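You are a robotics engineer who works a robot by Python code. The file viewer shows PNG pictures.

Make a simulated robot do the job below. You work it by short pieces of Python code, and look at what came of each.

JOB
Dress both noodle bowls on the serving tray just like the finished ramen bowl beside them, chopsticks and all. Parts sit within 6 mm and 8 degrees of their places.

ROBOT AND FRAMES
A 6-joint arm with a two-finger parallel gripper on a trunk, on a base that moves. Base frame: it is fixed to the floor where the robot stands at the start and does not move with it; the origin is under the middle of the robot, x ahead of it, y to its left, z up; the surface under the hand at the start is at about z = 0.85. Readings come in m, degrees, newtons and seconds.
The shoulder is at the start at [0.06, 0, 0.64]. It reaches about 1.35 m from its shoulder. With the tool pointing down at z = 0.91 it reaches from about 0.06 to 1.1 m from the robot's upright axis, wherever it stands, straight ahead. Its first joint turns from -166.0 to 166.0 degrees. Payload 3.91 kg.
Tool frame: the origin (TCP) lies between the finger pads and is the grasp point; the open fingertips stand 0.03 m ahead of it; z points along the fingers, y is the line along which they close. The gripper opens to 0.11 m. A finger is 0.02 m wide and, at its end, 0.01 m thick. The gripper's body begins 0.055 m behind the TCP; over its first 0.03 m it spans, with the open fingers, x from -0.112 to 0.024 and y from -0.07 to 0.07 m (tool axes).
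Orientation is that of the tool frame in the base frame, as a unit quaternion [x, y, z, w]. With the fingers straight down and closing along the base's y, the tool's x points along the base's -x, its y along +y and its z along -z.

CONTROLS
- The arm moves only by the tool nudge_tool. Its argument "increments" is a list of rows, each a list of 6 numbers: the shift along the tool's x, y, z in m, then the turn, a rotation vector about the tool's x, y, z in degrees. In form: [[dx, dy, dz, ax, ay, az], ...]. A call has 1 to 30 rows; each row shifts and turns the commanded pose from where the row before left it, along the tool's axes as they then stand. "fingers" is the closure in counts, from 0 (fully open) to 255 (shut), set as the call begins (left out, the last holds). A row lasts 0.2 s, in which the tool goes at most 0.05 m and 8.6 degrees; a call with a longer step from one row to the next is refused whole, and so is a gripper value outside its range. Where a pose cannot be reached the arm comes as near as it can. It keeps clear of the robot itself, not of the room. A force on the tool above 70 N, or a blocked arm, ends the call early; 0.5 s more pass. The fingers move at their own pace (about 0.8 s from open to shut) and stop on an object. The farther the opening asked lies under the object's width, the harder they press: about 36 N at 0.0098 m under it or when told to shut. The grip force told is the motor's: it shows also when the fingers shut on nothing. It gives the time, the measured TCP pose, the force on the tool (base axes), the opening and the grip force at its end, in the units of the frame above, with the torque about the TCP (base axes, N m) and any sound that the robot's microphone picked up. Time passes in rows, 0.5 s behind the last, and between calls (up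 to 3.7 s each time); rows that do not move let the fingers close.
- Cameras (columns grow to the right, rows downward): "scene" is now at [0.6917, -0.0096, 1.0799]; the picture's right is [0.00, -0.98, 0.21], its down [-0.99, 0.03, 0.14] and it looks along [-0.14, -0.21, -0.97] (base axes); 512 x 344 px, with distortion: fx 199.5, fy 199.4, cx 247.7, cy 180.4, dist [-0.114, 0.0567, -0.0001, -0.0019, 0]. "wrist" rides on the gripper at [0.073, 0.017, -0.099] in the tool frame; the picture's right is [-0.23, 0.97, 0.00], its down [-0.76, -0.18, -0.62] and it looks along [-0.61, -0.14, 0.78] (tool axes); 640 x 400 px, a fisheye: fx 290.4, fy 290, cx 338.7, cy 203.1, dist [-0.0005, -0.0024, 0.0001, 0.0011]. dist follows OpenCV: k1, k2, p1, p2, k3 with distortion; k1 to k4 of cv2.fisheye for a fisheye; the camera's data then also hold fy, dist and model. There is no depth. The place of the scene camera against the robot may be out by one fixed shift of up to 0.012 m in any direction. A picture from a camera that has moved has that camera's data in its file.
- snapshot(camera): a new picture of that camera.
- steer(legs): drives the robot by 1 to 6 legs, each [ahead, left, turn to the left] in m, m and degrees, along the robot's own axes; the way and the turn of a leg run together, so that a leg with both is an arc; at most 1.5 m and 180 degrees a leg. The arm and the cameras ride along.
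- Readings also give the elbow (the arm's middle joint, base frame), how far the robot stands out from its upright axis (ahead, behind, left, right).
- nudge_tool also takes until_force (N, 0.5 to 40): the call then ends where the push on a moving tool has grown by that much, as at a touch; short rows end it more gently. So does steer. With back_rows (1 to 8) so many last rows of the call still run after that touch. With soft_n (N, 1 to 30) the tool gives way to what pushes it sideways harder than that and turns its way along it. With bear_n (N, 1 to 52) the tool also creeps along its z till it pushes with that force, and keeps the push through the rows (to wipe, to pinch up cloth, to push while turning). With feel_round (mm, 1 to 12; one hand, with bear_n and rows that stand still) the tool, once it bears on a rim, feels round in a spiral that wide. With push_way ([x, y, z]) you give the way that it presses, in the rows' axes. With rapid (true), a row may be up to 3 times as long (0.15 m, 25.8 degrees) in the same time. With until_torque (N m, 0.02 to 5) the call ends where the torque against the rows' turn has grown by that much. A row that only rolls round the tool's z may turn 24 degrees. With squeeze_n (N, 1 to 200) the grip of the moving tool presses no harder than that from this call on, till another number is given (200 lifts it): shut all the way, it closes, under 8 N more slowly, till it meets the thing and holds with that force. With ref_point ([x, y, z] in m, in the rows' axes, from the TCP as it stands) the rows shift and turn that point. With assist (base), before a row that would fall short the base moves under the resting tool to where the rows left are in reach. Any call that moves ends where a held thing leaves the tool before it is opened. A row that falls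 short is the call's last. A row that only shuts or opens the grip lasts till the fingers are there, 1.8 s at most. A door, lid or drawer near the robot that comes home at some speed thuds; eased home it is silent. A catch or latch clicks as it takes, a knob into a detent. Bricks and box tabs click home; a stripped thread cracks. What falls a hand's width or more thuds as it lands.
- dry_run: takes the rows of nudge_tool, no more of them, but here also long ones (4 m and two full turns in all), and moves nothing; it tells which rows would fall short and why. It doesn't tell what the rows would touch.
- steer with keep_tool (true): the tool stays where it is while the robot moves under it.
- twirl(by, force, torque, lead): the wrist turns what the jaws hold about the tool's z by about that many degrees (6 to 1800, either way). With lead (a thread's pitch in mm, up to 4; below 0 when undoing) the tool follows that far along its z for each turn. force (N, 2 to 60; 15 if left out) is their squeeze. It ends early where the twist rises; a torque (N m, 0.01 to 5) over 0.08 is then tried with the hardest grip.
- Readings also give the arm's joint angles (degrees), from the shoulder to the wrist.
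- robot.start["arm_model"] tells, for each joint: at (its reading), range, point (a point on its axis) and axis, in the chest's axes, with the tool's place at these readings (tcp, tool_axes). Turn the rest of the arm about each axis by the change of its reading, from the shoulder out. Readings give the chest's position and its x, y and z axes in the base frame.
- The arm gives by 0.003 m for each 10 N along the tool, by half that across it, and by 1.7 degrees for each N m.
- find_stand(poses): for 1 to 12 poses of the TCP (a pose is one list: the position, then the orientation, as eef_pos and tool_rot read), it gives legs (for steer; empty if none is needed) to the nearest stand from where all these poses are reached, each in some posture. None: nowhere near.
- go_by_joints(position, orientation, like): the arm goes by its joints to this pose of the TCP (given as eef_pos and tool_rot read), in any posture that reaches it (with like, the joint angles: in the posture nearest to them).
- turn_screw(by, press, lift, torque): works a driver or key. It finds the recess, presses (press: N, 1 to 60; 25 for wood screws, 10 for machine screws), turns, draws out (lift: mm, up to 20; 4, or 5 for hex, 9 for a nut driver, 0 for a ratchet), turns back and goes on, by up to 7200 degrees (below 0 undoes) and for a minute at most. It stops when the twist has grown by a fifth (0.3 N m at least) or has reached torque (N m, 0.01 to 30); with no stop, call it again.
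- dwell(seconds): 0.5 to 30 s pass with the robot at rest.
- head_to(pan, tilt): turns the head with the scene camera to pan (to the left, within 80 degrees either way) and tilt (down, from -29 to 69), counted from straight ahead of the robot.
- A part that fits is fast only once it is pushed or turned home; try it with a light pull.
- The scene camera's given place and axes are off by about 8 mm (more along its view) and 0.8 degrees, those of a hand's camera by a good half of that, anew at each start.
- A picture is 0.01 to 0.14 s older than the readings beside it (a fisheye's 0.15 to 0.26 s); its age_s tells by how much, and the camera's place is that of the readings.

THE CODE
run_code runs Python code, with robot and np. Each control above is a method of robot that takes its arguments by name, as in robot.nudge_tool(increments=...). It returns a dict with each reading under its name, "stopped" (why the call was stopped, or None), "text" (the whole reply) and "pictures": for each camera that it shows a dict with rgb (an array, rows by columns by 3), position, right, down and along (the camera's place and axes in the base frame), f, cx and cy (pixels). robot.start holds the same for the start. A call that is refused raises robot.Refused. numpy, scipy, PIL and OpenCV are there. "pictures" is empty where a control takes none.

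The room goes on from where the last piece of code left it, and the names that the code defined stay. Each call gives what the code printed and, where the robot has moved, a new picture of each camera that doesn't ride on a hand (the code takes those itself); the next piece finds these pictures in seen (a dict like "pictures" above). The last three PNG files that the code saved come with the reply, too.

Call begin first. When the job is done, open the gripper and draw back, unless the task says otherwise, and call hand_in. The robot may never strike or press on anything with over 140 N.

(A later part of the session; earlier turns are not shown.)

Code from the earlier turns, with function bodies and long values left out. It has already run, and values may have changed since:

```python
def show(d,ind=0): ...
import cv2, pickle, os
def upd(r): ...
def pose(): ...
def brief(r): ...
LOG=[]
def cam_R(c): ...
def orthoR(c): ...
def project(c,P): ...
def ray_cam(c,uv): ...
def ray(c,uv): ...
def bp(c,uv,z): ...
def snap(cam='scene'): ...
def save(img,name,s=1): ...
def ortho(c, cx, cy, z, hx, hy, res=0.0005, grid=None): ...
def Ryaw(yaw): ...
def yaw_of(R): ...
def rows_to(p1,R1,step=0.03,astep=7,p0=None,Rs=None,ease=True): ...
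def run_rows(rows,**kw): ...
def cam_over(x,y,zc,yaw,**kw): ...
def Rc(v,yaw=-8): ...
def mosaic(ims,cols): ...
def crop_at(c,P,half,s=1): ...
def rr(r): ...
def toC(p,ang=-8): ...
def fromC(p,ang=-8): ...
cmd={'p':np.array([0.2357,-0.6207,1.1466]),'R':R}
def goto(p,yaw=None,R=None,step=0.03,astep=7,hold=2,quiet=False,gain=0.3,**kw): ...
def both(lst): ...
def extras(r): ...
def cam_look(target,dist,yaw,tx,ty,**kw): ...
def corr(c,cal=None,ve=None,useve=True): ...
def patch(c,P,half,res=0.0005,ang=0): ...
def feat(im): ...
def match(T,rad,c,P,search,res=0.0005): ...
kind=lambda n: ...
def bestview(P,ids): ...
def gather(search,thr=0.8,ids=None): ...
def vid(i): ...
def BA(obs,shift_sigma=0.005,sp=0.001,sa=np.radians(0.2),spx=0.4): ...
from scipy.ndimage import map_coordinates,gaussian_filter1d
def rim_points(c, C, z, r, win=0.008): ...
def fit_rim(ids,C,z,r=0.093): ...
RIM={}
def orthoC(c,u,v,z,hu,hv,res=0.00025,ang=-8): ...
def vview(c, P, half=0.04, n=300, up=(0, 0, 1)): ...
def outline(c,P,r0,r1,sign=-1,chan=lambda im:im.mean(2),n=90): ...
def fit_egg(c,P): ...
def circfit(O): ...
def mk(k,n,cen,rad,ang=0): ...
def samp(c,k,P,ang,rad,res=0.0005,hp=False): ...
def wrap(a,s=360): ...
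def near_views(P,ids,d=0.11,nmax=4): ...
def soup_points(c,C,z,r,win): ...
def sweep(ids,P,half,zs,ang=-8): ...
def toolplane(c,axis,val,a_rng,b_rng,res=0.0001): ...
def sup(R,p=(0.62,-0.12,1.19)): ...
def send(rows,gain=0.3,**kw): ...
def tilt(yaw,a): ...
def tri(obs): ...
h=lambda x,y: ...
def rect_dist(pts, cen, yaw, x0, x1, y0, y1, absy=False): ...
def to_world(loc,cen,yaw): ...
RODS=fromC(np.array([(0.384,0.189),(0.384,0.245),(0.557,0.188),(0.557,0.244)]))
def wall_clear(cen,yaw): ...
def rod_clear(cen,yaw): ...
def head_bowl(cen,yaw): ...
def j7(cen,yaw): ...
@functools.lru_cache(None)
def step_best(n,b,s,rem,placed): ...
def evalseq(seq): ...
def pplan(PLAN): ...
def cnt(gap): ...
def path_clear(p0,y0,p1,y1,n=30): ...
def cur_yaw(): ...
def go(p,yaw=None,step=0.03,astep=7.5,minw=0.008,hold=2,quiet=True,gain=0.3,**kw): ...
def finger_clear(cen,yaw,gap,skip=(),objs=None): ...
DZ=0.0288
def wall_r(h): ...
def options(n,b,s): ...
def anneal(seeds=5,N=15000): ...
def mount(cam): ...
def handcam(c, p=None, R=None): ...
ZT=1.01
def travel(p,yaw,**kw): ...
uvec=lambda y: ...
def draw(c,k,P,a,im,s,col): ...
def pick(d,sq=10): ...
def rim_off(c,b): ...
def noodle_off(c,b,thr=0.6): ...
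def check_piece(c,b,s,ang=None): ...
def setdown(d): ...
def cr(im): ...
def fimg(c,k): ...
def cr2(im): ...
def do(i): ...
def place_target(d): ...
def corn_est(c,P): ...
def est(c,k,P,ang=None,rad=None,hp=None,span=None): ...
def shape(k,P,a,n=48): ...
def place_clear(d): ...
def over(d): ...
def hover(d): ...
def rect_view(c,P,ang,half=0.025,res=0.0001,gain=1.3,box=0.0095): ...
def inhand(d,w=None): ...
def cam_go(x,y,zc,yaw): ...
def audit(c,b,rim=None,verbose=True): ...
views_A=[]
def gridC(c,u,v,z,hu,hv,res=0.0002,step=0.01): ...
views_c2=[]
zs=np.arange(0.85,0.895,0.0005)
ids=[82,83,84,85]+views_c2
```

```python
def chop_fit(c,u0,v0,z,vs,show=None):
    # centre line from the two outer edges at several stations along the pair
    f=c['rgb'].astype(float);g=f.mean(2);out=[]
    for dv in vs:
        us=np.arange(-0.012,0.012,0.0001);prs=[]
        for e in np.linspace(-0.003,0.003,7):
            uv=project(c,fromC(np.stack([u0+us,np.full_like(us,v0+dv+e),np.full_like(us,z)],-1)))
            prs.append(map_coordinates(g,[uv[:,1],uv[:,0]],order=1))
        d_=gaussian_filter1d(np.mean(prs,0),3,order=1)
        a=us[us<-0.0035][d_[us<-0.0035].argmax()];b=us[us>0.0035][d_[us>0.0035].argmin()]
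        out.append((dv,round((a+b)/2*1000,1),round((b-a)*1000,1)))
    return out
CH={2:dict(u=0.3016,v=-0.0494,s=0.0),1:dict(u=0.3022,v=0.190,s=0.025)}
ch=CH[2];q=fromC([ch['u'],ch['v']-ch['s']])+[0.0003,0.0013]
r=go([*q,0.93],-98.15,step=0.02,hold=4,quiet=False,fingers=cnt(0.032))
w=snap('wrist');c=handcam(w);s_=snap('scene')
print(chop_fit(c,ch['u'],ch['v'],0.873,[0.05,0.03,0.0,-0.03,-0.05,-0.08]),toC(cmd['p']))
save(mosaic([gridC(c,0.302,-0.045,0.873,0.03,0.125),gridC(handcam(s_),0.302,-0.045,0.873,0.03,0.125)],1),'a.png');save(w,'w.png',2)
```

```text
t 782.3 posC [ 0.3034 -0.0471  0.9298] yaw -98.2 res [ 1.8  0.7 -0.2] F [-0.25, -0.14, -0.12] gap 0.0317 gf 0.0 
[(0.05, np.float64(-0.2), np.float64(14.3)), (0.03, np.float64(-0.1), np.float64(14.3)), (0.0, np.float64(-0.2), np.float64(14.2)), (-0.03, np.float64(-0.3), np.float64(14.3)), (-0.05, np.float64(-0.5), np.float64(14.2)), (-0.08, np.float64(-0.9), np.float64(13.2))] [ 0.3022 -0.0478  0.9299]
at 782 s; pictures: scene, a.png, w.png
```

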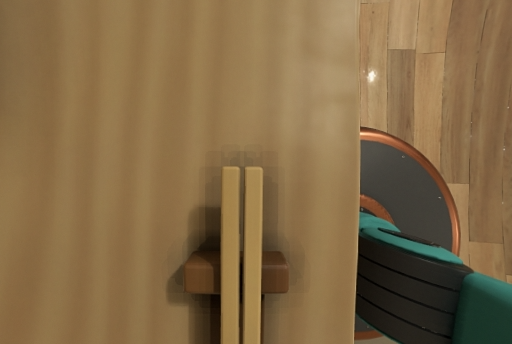

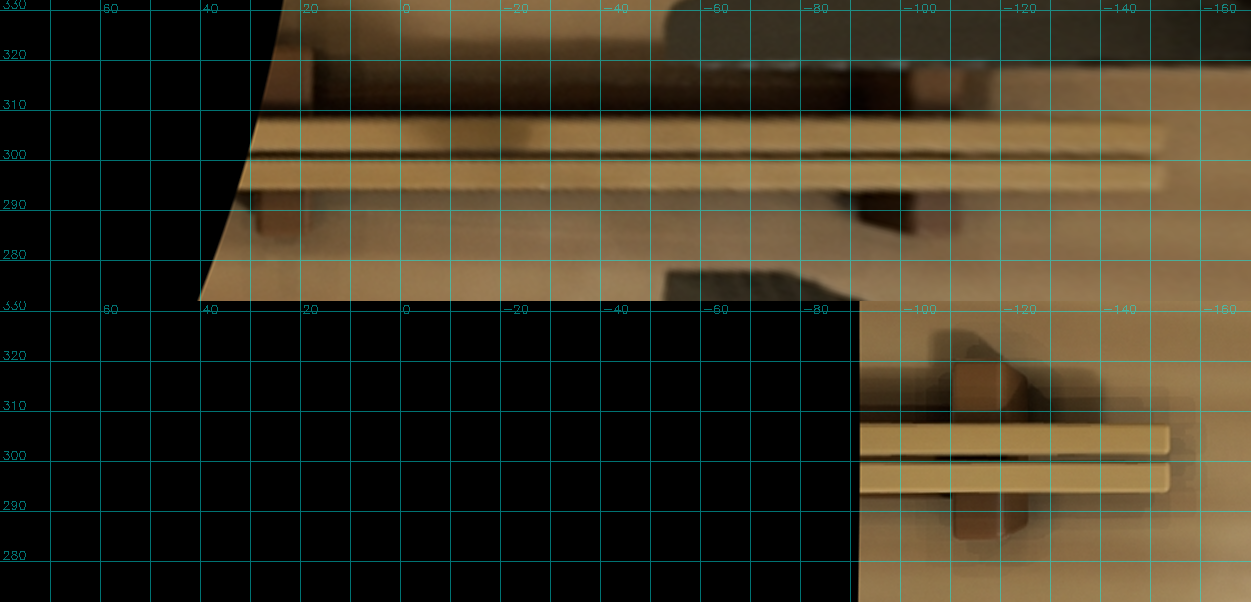

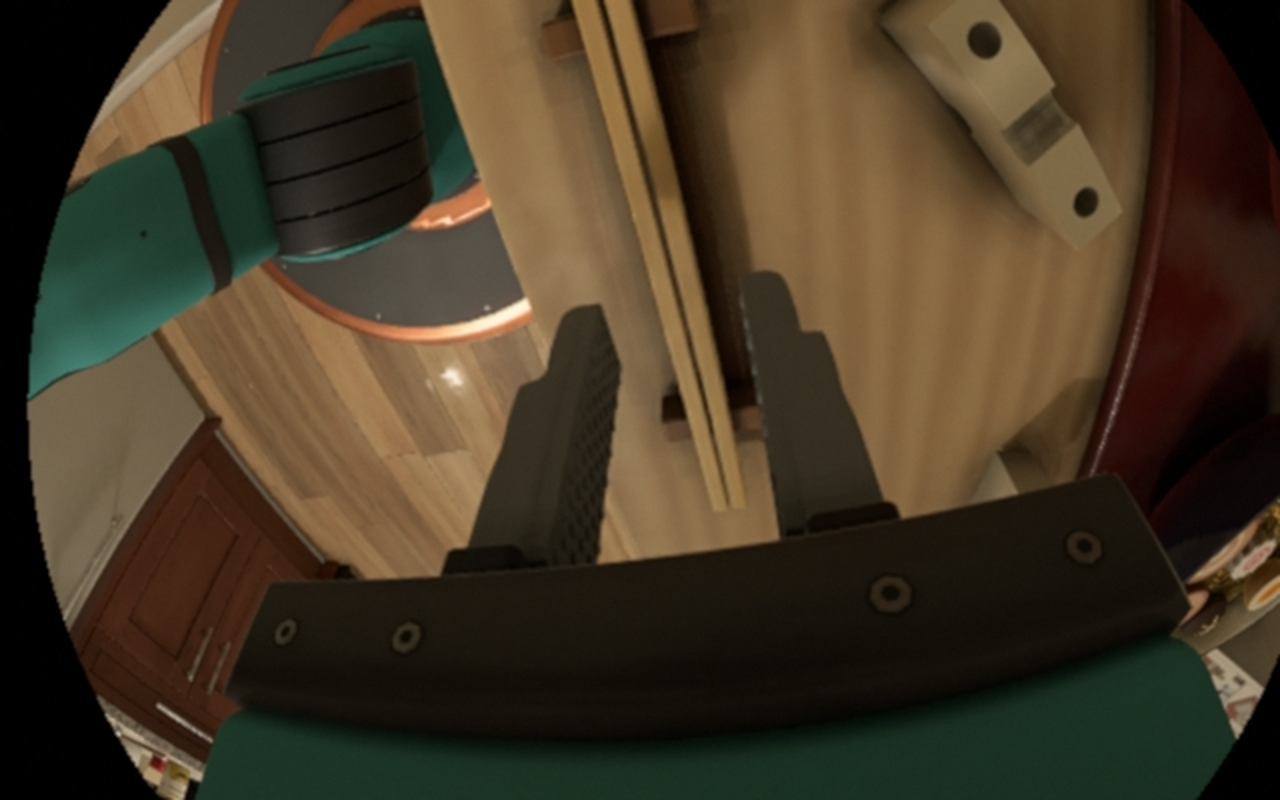

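```python
def chop_pick(ch,q,yaw):
    z=0.864+DZ
    r=go([*q,z+0.012],yaw,step=0.008,hold=2,gain=0);assert np.linalg.norm(r['mean force'])<2.5,r['mean force']
    r=go([*q,z],yaw,step=0.003,hold=3,gain=0);print('F',r['mean force']);assert np.linalg.norm(r['mean force'])<2.5
    r=send([[0]*6]*8,gain=0,fingers=255,squeeze_n=10);extras(r);print('gap',r['finger_gap'],'gf',r['grasp_force'],'F',r['mean force'],'z',r['eef_pos'][2],z)
    ch['z']=z;ch['gap']=r['finger_gap'];assert 0.009<r['finger_gap']<0.017
    r=go([*q,z+0.012],yaw,step=0.003,hold=3,gain=0);print('F',r['mean force']);assert np.linalg.norm(r['mean force'])<2.5
    r=go([*q,ZT],yaw,step=0.015,hold=4,quiet=False)
def hand_chop(ch):
    w=snap('wrist');s_=snap('scene');y=cur_yaw();p=toC(cmd['p']);zt=cmd['p'][2]+0.873-ch['z']
    ims=[gridC(handcam(k),p[0],p[1]+ch['s'],zt,0.025,0.125) for k in (w,s_)]
    print('tcpC',p,'ztop',zt,chop_fit(handcam(w),p[0],p[1],zt,[0.06,0.04,0.025]),chop_fit(handcam(s_),p[0],p[1],zt,[-0.072+ch['s']*0,-0.09+ch['s']*0.5]))
    return mosaic(ims,1),w
q=fromC([0.3014,-0.0482]);chop_pick(ch,q,-98.2)
im,w=hand_chop(ch);save(im,'a.png');save(w,'w.png',2)
```

```text
F [-0.07, -0.06, -0.03]
gap 0.0133 gf 8.4 F [0.07, 0.03, 0.1] z 0.8927 0.8928
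F [0.1, -0.41, 0.02]
t 793.5 posC [ 0.3019 -0.0485  1.0101] yaw -98.2 res [ 0.4 -0.3  0.1] F [-0.09, 0.04, 0.32] gap 0.0133 gf 8.6 
tcpC [ 0.3015 -0.0483  1.01  ] ztop 0.9902299999999999 [(0.06, np.float64(0.2), np.float64(13.4)), (0.04, np.float64(-0.7), np.float64(14.4)), (0.025, np.float64(-1.2), np.float64(13.0))] [(-0.072, np.float64(-4.2), np.float64(15.6)), (-0.09, np.float64(-3.0), np.float64(17.2))]
at 794 s; pictures: scene, a.png, w.png
```

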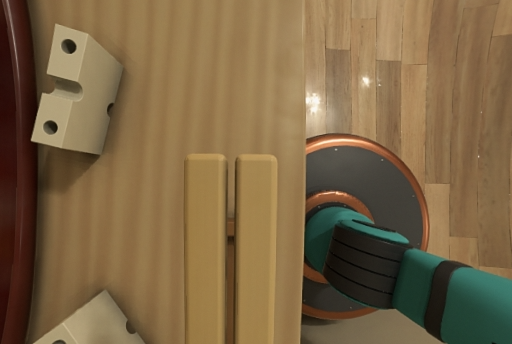

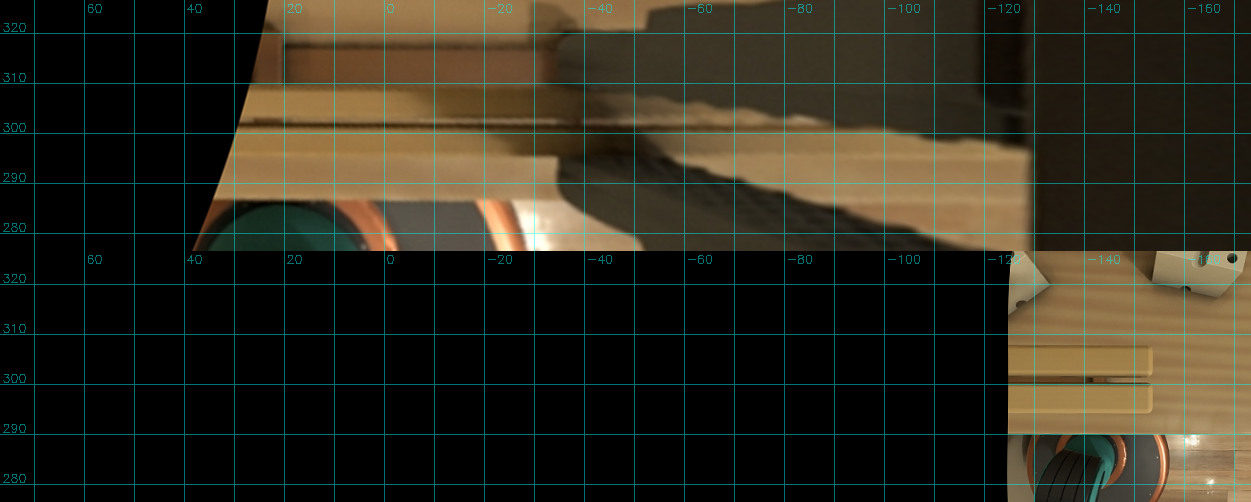

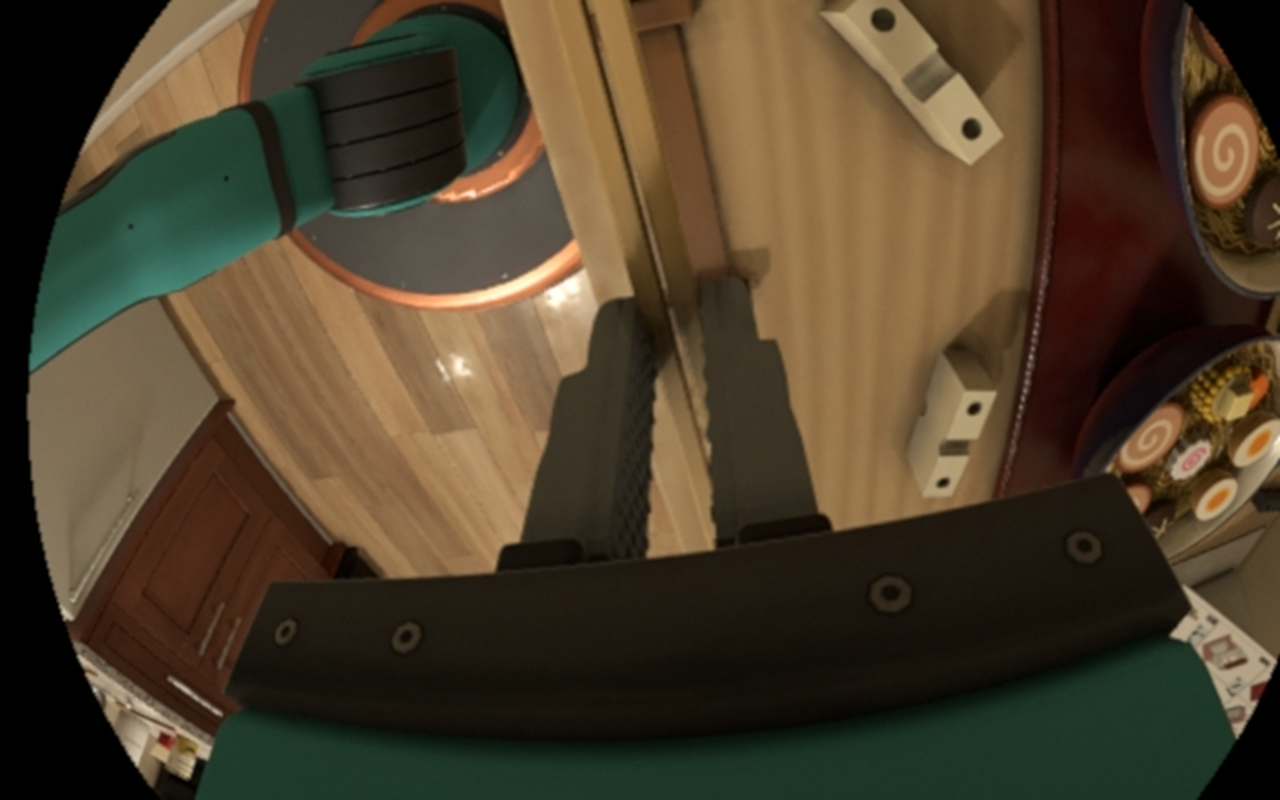

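```python
CHD=fromC([-0.0683,0.0])
def chop_over(ch,b,hand_off):
    tgt=RIM[b][:2]+CHD;q=tgt-fromC(hand_off);ch['q']=q;ch['zp']=ch['z']+0.0667
    go([*(q+[0.0003,0.0013]),ZT],-98.3,step=0.02,hold=1)
    r=go([*(q+[0.0003,0.0013]),ch['zp']+0.02],-98.3,step=0.01,hold=4,quiet=False)
    w=snap('wrist');s_=snap('scene');c=handcam(w)
    ro=rim_off(c,b);no=noodle_off(c,b);print('rim',ro,'noodle',np.median(no[:,:2],0) if len(no) else None,len(no))
    es=[]
    for t in ('P1','P2','NA','CO'):
        e=check_piece(c,b,t);print(t,((e[0]*1000)-AUD[b][t][0]).round(1),round(float(e[2]),2))
    return w,s_
AUD={b:audit(corr(LOG[i],useve=False),b,verbose=False)[0] for b,i in zip((2,1),views_A)}
w,s_=chop_over(ch,2,[0.0005,-0.0006]);save(w,'w.png',2)
```

```text
t 799.7 posC [ 0.5226 -0.2349  0.98  ] yaw -98.2 res [0.3 0.7 0.5] F [0.19, -0.16, -0.13] gap 0.0133 gf 8.6 
rim (array([0.0014, 0.0006]), 34, np.float64(0.19496727657940943)) noodle [0.0006 0.001 ] 5
P1 [0.4 1.2] 0.94
P2 [0.9 1.1] 0.47
NA [0.5 1. ] 0.99
CO [0.5 1.1] 0.75
at 800 s; pictures: scene, w.png
```

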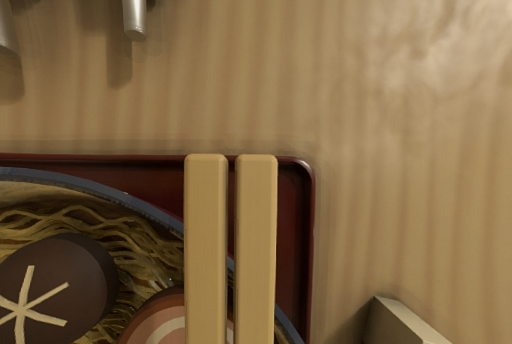

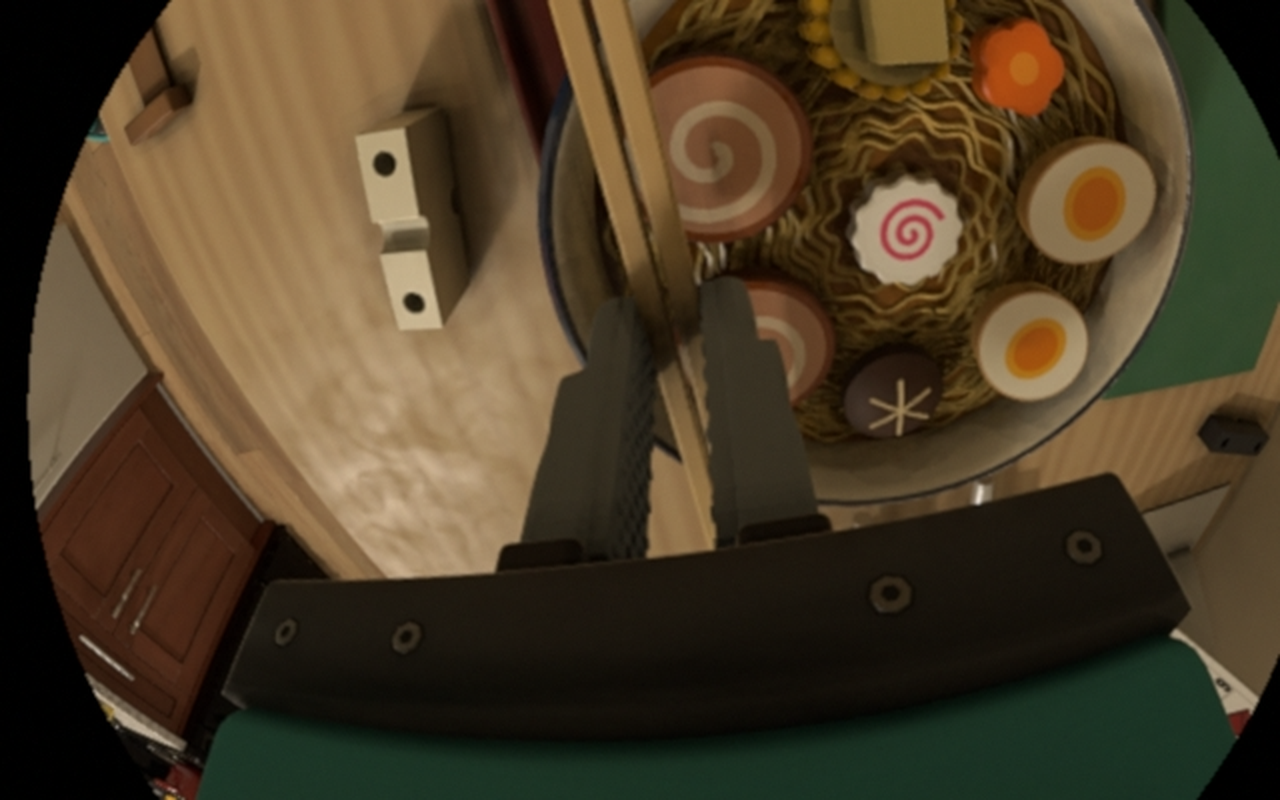

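```python
def chop_down(ch,off):
    q=ch['q']+np.array(off);z=ch['zp'];log=[]
    r=go([*q,z+0.004],-98.3,step=0.004,hold=3,gain=0);assert abs(r['mean force'][2])<1.5,r['mean force']
    for dz in (0.002,0.001,0,-0.001,-0.002,-0.003):
        r=go([*q,z+dz],-98.3,hold=4,gain=0);log.append((dz*1000,r['mean force'][2]))
        if r['mean force'][2]>0.6: break
    print(log,r['eef_pos'][2],z,r['mean force'],r['wrist_torque'])
    r=send([[0]*6]*5,gain=0,fingers=cnt(0.0195));extras(r);print('gap',r['finger_gap'],r['grasp_force'],r['mean force'])
    p=cmd['p'].copy()
    go([p[0],p[1],p[2]+0.015],step=0.003,hold=0,gain=0)
    r=go([p[0],p[1],1.03],step=0.015,hold=3,quiet=False)
chop_down(ch,[0.0006,0.0010])
save(snap('wrist'),'w.png',2)
cam_go(RIM[2][0]-0.03,RIM[2][1]+0.004,1.10,-8);c=snap();cc=corr(c,useve=False);o,x=audit(cc,2)
xc=toC(x);save(gridC(cc,xc[0]-0.0683,xc[1],0.9397,0.02,0.125),'a.png');print(xc,xc[0]-0.0683,xc[1]+0.1048,xc[1]-0.1048);save(c,'s.png',2)
```

```text
[(2.0, -0.28), (1.0, -0.08), (0, -0.06), (-1.0, 2.74)] 0.9595 0.9595 [-0.07, 0.75, 2.74] [0.02, -0.03, 0.05]
gap 0.0192 0.1 [-0.31, 0.12, 0.47]
t 810.8 posC [ 0.5221 -0.2347  1.0294] yaw -98.4 res [-0.4  1.2 -0.6] F [-0.28, -0.1, 0.13] gap 0.0192 gf 0.1 
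bowl 2 rim shift [ 0.  -0.1] 76
  E1 (-0.1,0.0) -1.0° 0.99 | E2 (-0.6,-0.2) 1.2° 0.99 | P1 (-0.2,0.7) -4.4° 0.92 | P2 (0.5,-0.5) -1.4° 0.93 | CA (0.5,0.6) 0.6° 0.98 | SH (-0.9,1.2) 0.1° 0.99 | NA (0.9,0.6) 1.7° 1.00 | BU (0.0,-0.4) 0.2° 0.95 | CO (-0.0,0.6) 0.0° 1.00
[ 0.5911 -0.2377] 0.5227892006116 -0.13287114649990353 -0.3424711464999035
at 815 s; pictures: scene, w.png, a.png, s.png
```

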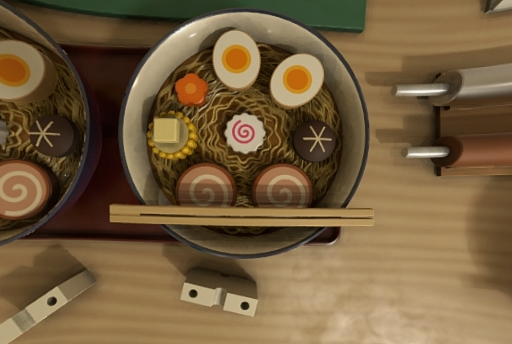

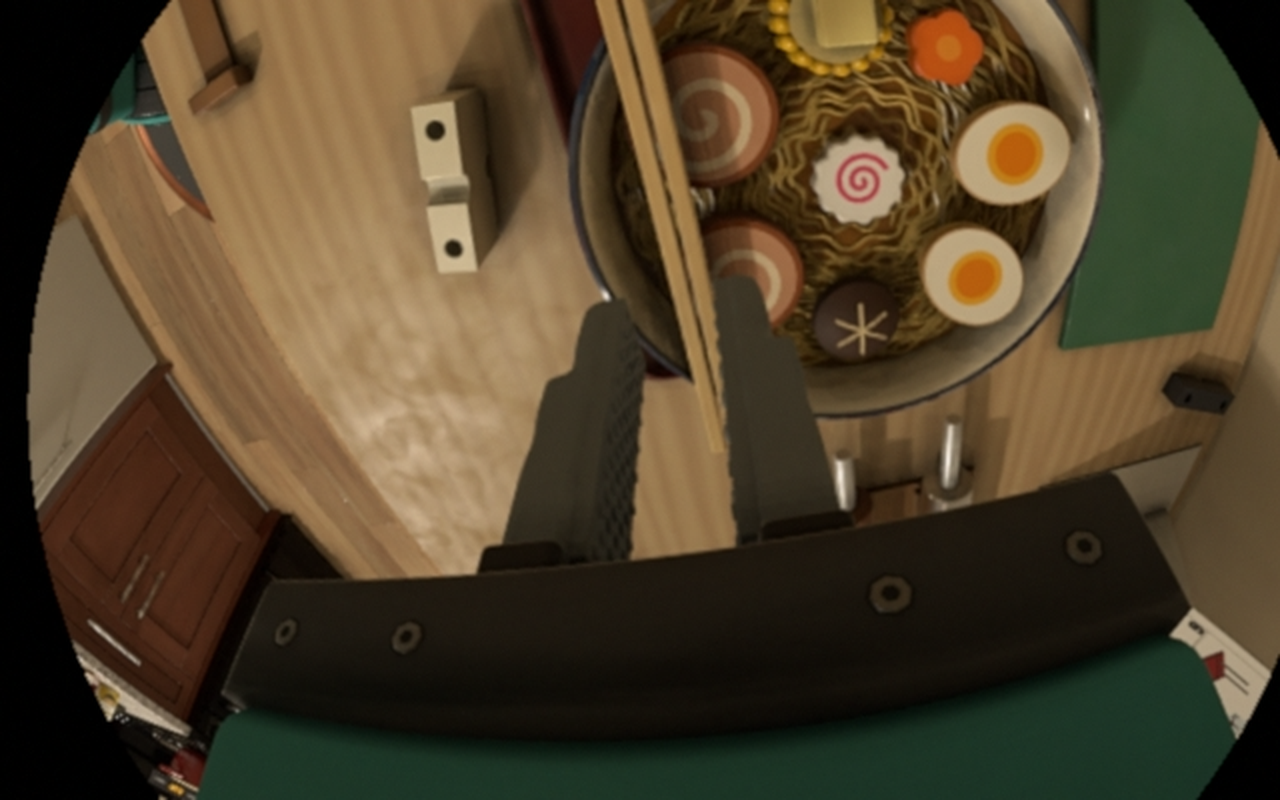

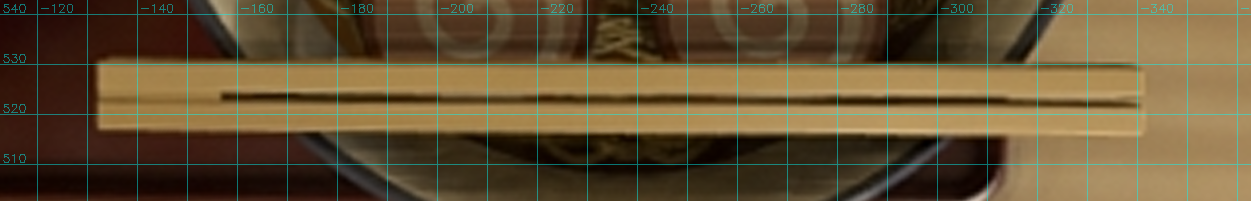

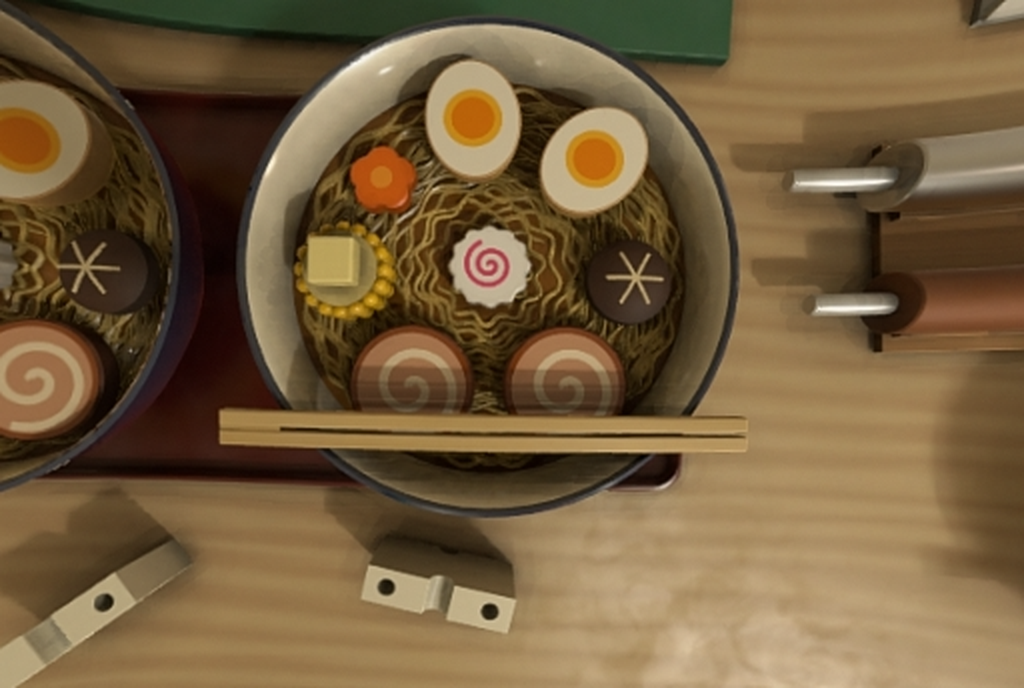

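```python
ch=CH[1]
go(fromC([0.40,-0.05,1.08]),-98.2,hold=0,gain=0,fingers=cnt(0.030))
go(fromC([0.302,0.05,1.08]),-98.2,hold=0,gain=0)
r=go(fromC([0.302,0.165,1.07]),-98.2,step=0.02,hold=4,quiet=False);print(r['joint angles'],r['elbow'],r['stands out'])
vc=[];s_,w=both(vc)
save(mosaic([gridC(handcam(w),0.302,0.19,0.873,0.025,0.125),gridC(corr(s_,useve=False),0.302,0.19,0.873,0.025,0.125),gridC(corr(LOG[84]),0.302,0.19,0.873,0.025,0.125)],1),'a.png')
im=cv2.resize(w['rgb'],None,fx=2,fy=2,interpolation=cv2.INTER_CUBIC);c=handcam(w)
for rd in RODS[:2]:
    uv=project(c,np.array([[rd[0],rd[1],z] for z in np.linspace(0.865,1.01,12)]));[cv2.circle(im,tuple(np.round((p+0.5)*2-0.5).astype(int)),2,(0,255,255),-1) for p in uv]
save(im,'w.png')
print(rod_clear(cmd['p'][None,:2],np.array([-98.2])),wall_clear(cmd['p'][None,:2],np.array([-98.2])))
```

```text
t 822.7 posC [0.3032 0.1644 1.0695] yaw -98.2 res [ 1.1 -0.8 -0.5] F [-0.02, -0.03, 0.01] gap 0.0304 gf 0.0 
[-24.7, -29.6, 0.0, 114.3, 0.1, 95.2, 122.9] [-0.1698, -0.1052, 1.1773] [0.382, 0.305, 0.305, 0.305]
[0.0066] [0.0783]
at 823 s; pictures: scene, a.png, w.png
```

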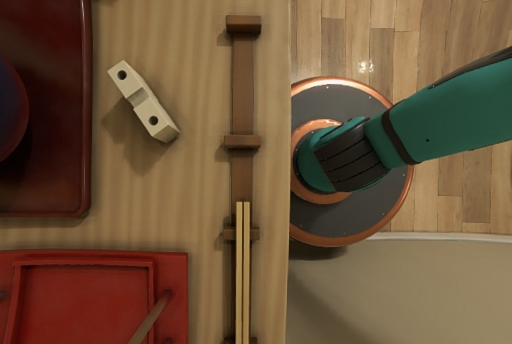

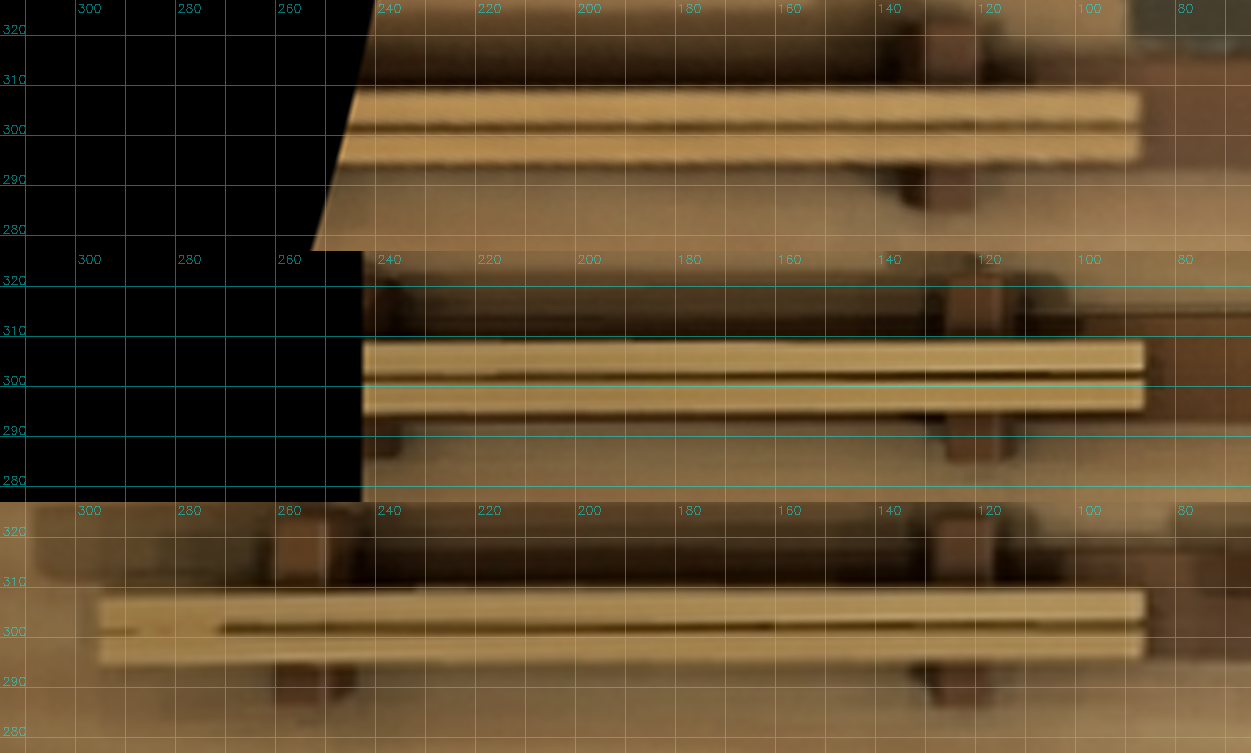

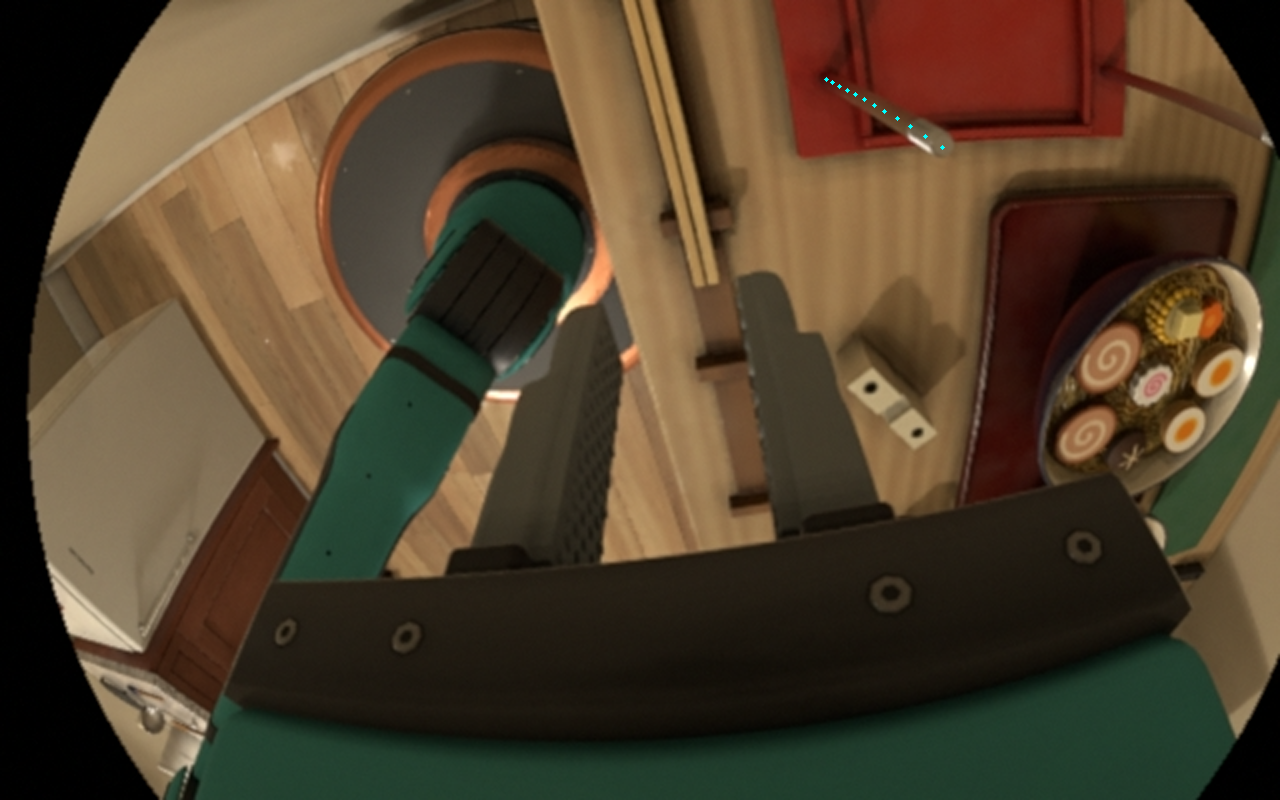

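```python
ch.update(u=0.3020,v=0.191,s=0.025);q=fromC([0.3017,0.1672])
for z in (1.02,0.98,0.955,0.93):
    r=go([*q,z],-97.9,step=0.008,hold=3,quiet=False,gain=0.15)
    assert np.linalg.norm(r['mean force'])<1.5
w=snap('wrist');c=handcam(w);s_=snap('scene')
print(chop_fit(c,ch['u'],ch['v'],0.873,[0.03,0.0,-0.03,-0.05,-0.08]),toC(cmd['p']))
save(mosaic([gridC(c,0.302,0.19,0.873,0.03,0.125),gridC(handcam(s_),0.302,0.19,0.873,0.03,0.125)],1),'a.png');save(w,'w.png',2)
```

```text
t 825.0 posC [0.3017 0.1675 1.0194] yaw -98.0 res [ 0.1  0.3 -0.6] F [-0.25, 0.01, -0.05] gap 0.0304 gf 0.0 
t 826.9 posC [0.3031 0.1664 0.9782] yaw -98.0 res [ 1.3 -1.  -1.8] F [-0.05, 0.07, -0.14] gap 0.0304 gf 0.0 
t 828.6 posC [0.302  0.1669 0.9552] yaw -98.3 res [ 0.3 -0.4  0.2] F [0.35, -0.32, -0.11] gap 0.0304 gf 0.0 
t 830.3 posC [0.3017 0.1672 0.93  ] yaw -98.3 res [-0.  0.  0.] F [0.05, 0.04, 0.0] gap 0.0304 gf 0.1 
[(0.03, np.float64(-0.0), np.float64(14.2)), (0.0, np.float64(0.2), np.float64(14.2)), (-0.03, np.float64(0.4), np.float64(14.2)), (-0.05, np.float64(0.4), np.float64(14.4)), (-0.08, np.float64(0.5), np.float64(13.9))] [0.3017 0.1672 0.93  ]
at 830 s; pictures: scene, a.png, w.png
```

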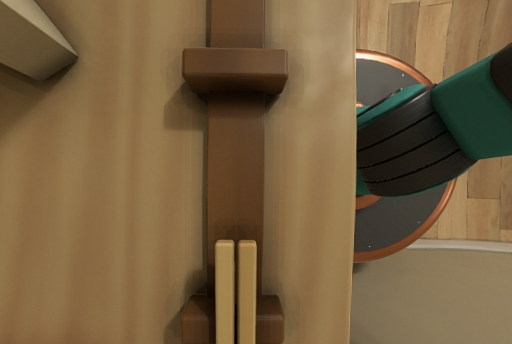

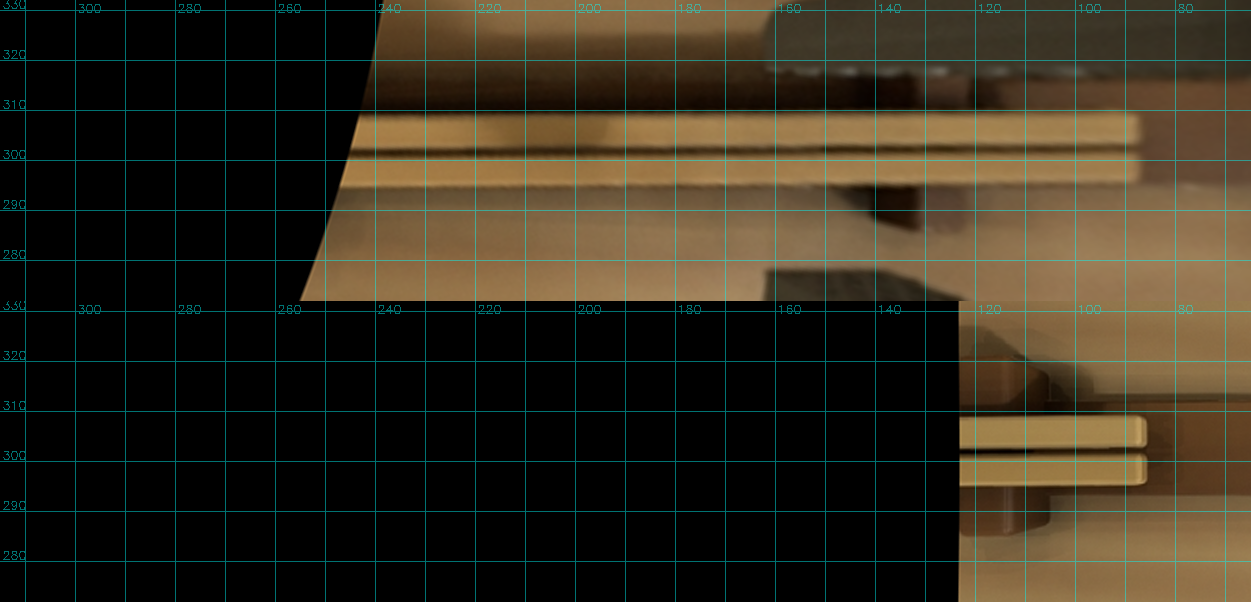

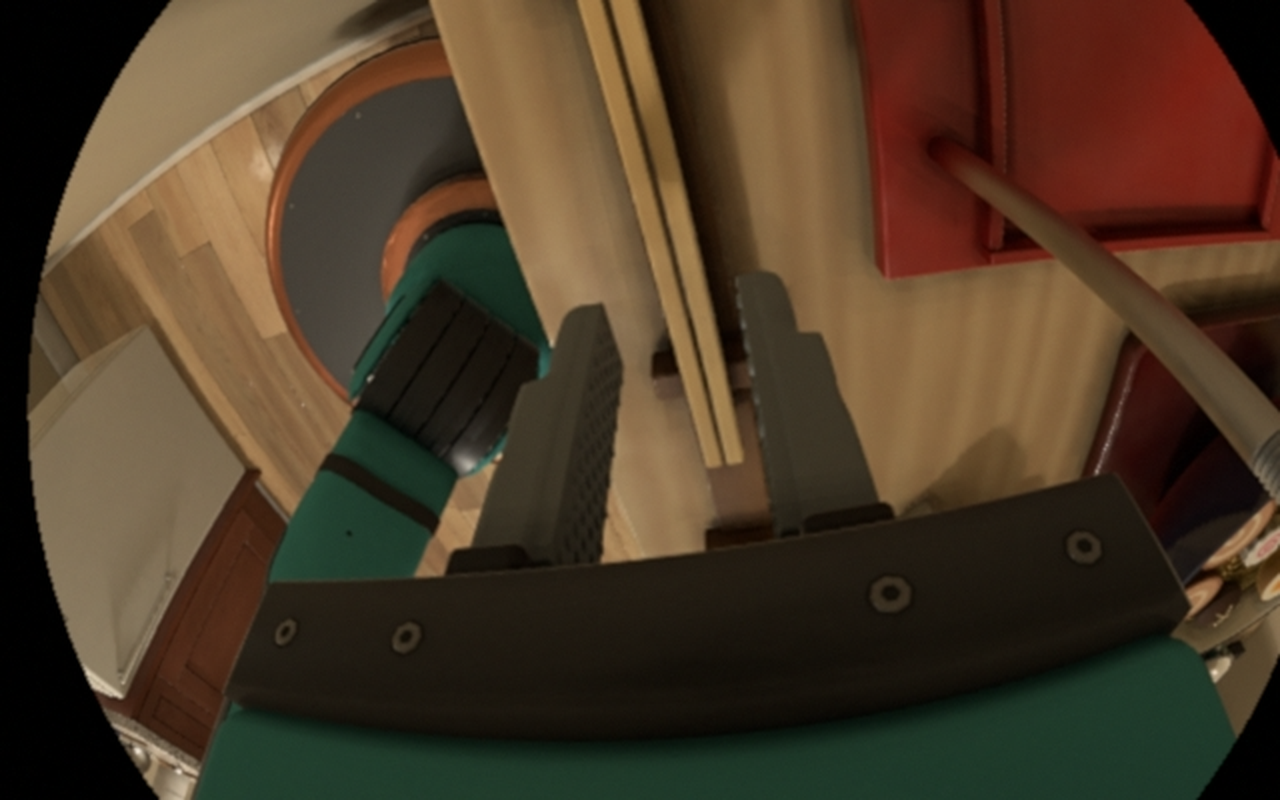

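```python
q=fromC([0.3019,0.1672]);chop_pick(ch,q,-97.8)
im,w=hand_chop(ch);save(im,'a.png');save(w,'w.png',2)
```

```text
F [0.06, 0.06, 0.03]
gap 0.0136 gf 9.7 F [0.2, -0.03, 0.05] z 0.8927 0.8928
F [0.1, -0.01, -0.1]
t 841.5 posC [0.3031 0.1679 1.0082] yaw -97.7 res [ 1.3  0.5 -1.8] F [-0.33, 0.01, 0.26] gap 0.0136 gf 9.8 
tcpC [0.3023 0.1674 1.0095] ztop 0.98966 [(0.06, np.float64(-0.5), np.float64(13.3)), (0.04, np.float64(-1.3), np.float64(17.8)), (0.025, np.float64(-1.9), np.float64(19.4))] [(-0.072, np.float64(-4.2), np.float64(15.6)), (-0.0775, np.float64(-1.9), np.float64(17.9))]
at 842 s; pictures: scene, a.png, w.png
```

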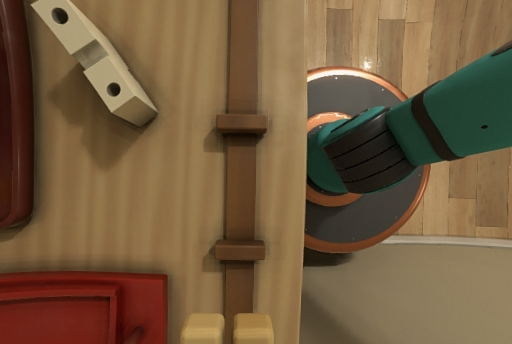

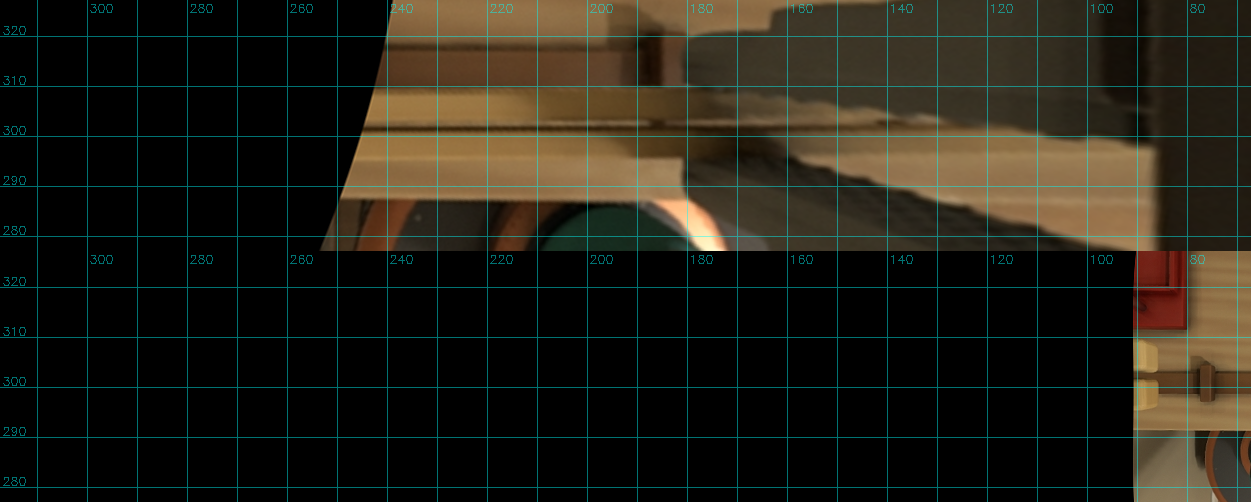

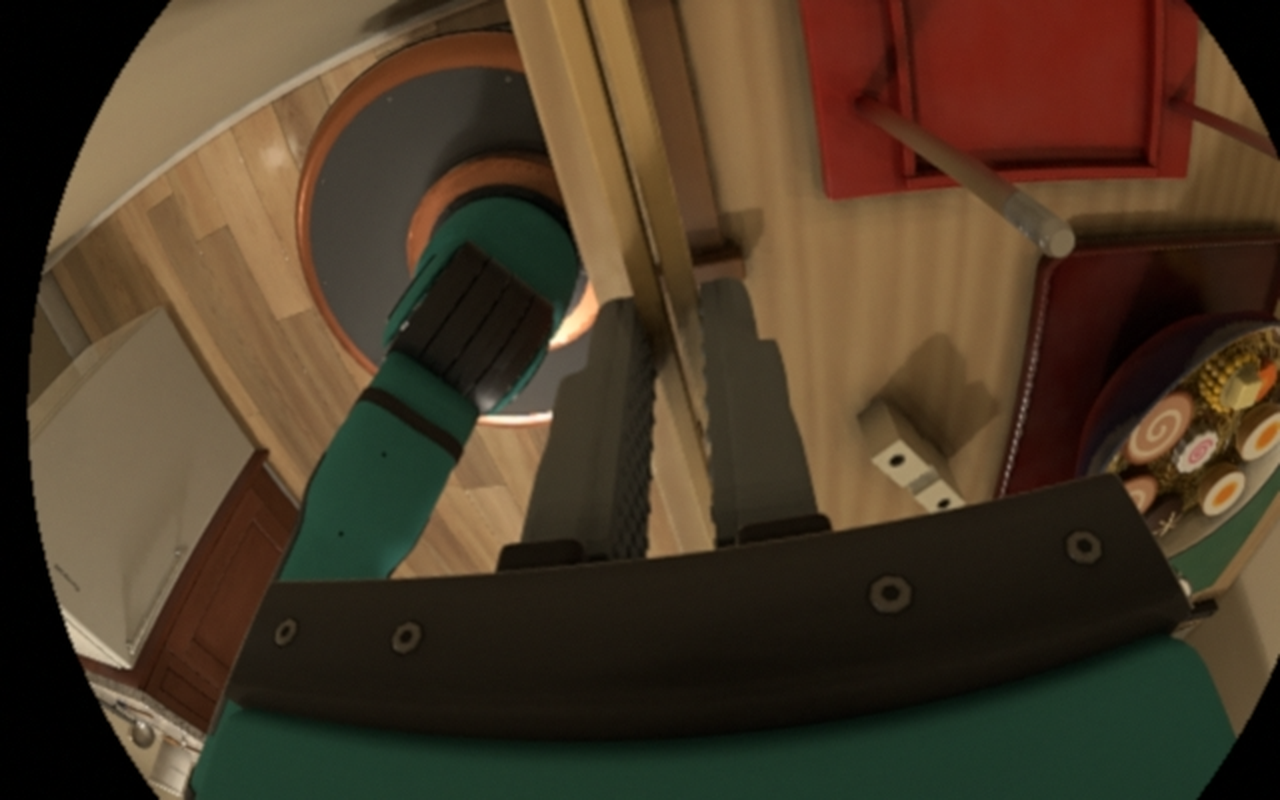

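```python
go(fromC([0.295,-0.032,ZT]),-98.3,step=0.02,hold=1)
w,s_=chop_over(ch,1,[0.0003,0.0243]);save(w,'w.png',2)
```

```text
t 850.0 posC [ 0.5249 -0.0311  0.9801] yaw -98.6 res [ 0.8 -0.8  0.6] F [0.42, -0.04, -0.12] gap 0.0136 gf 9.4 
rim (array([0.001 , 0.0017]), 26, np.float64(0.14627894076468806)) noodle [0.0011 0.002 ] 4
P1 [0.7 1.8] 0.94
P2 [0.9 1.9] 0.75
NA [0.8 2.1] 0.99
CO [-1.6 -6.8] 0.7
at 850 s; pictures: scene, w.png
```

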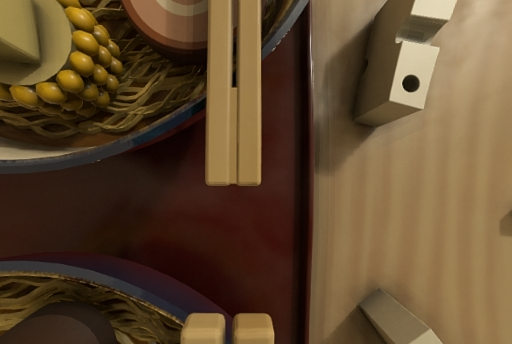

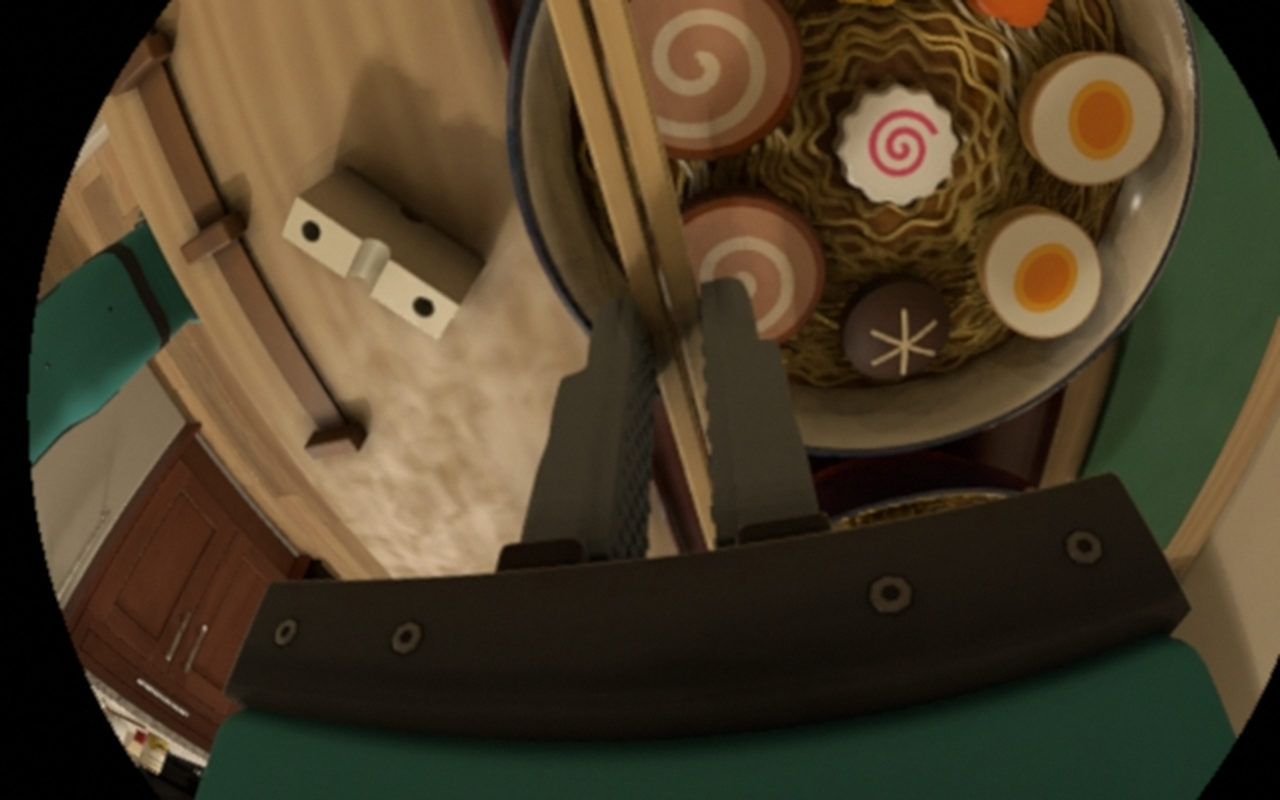

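```python
q=ch['q']+np.array([0.0008,0.0019]);z=ch['zp'];log=[]
r=go([*q,z+0.004],-98.3,step=0.004,hold=3,gain=0);assert abs(r['mean force'][2])<1.5,r['mean force']
for dz in (0.002,0.001,0,-0.001,-0.002,-0.003):
    r=go([*q,z+dz],-98.3,hold=4,gain=0);log.append((dz*1000,r['mean force'][2]))
    if r['mean force'][2]>0.6: break
print(log,r['eef_pos'][2],z,r['mean force'],r['wrist_torque'])
r=send([[0]*6]*5,gain=0,fingers=cnt(0.018));extras(r);print('gap',r['finger_gap'],r['grasp_force'],r['mean force'])
p=cmd['p'].copy()
go([p[0],p[1],p[2]+0.015],step=0.003,hold=0,gain=0)
r=go([p[0],p[1],1.03],step=0.015,hold=3,quiet=False)
cam_go(RIM[1][0]-0.03,RIM[1][1]+0.004,1.10,-8);c=snap();cc=corr(c,useve=False);o,x=audit(cc,1)
xc=toC(x);save(gridC(cc,xc[0]-0.0683,xc[1],0.9397,0.02,0.125),'a.png');print(xc,xc[0]-0.0683,xc[1]+0.1048,xc[1]-0.1048);save(c,'s.png',2)
```

```text
[(2.0, 0.14), (1.0, -0.24), (0, -0.12), (-1.0, 0.5), (-2.0, 0.39), (-3.0, 4.95)] 0.9581 0.9595 [0.0, -0.29, 4.95] [0.03, 0.0, 0.0]
gap 0.0182 0.1 [-0.07, -0.16, 0.13]
t 863.7 posC [ 0.5241 -0.0302  1.0308] yaw -98.3 res [-0.4 -0.3  0.8] F [-0.13, 0.53, 0.43] gap 0.0182 gf 0.1 
bowl 1 rim shift [-0.1 -0.2] 74
  E1 (0.3,-0.6) 0.6° 0.99 | E2 (-0.4,-0.4) 1.3° 0.99 | P1 (1.1,-1.1) -1.5° 0.92 | P2 (-0.2,-0.0) -2.7° 0.91 | CA (0.9,0.1) 1.6° 0.98 | SH (-0.2,1.1) -0.4° 0.98 | NA (-0.2,0.7) -1.4° 1.00 | BU (-1.1,-0.8) 0.5° 0.96 | CO (0.0,-0.6) 0.0° 1.00
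[ 0.5924 -0.0077] 0.5241402567778262 0.09714427377432844 -0.11245572622567157
at 867 s; pictures: scene, a.png, s.png
```

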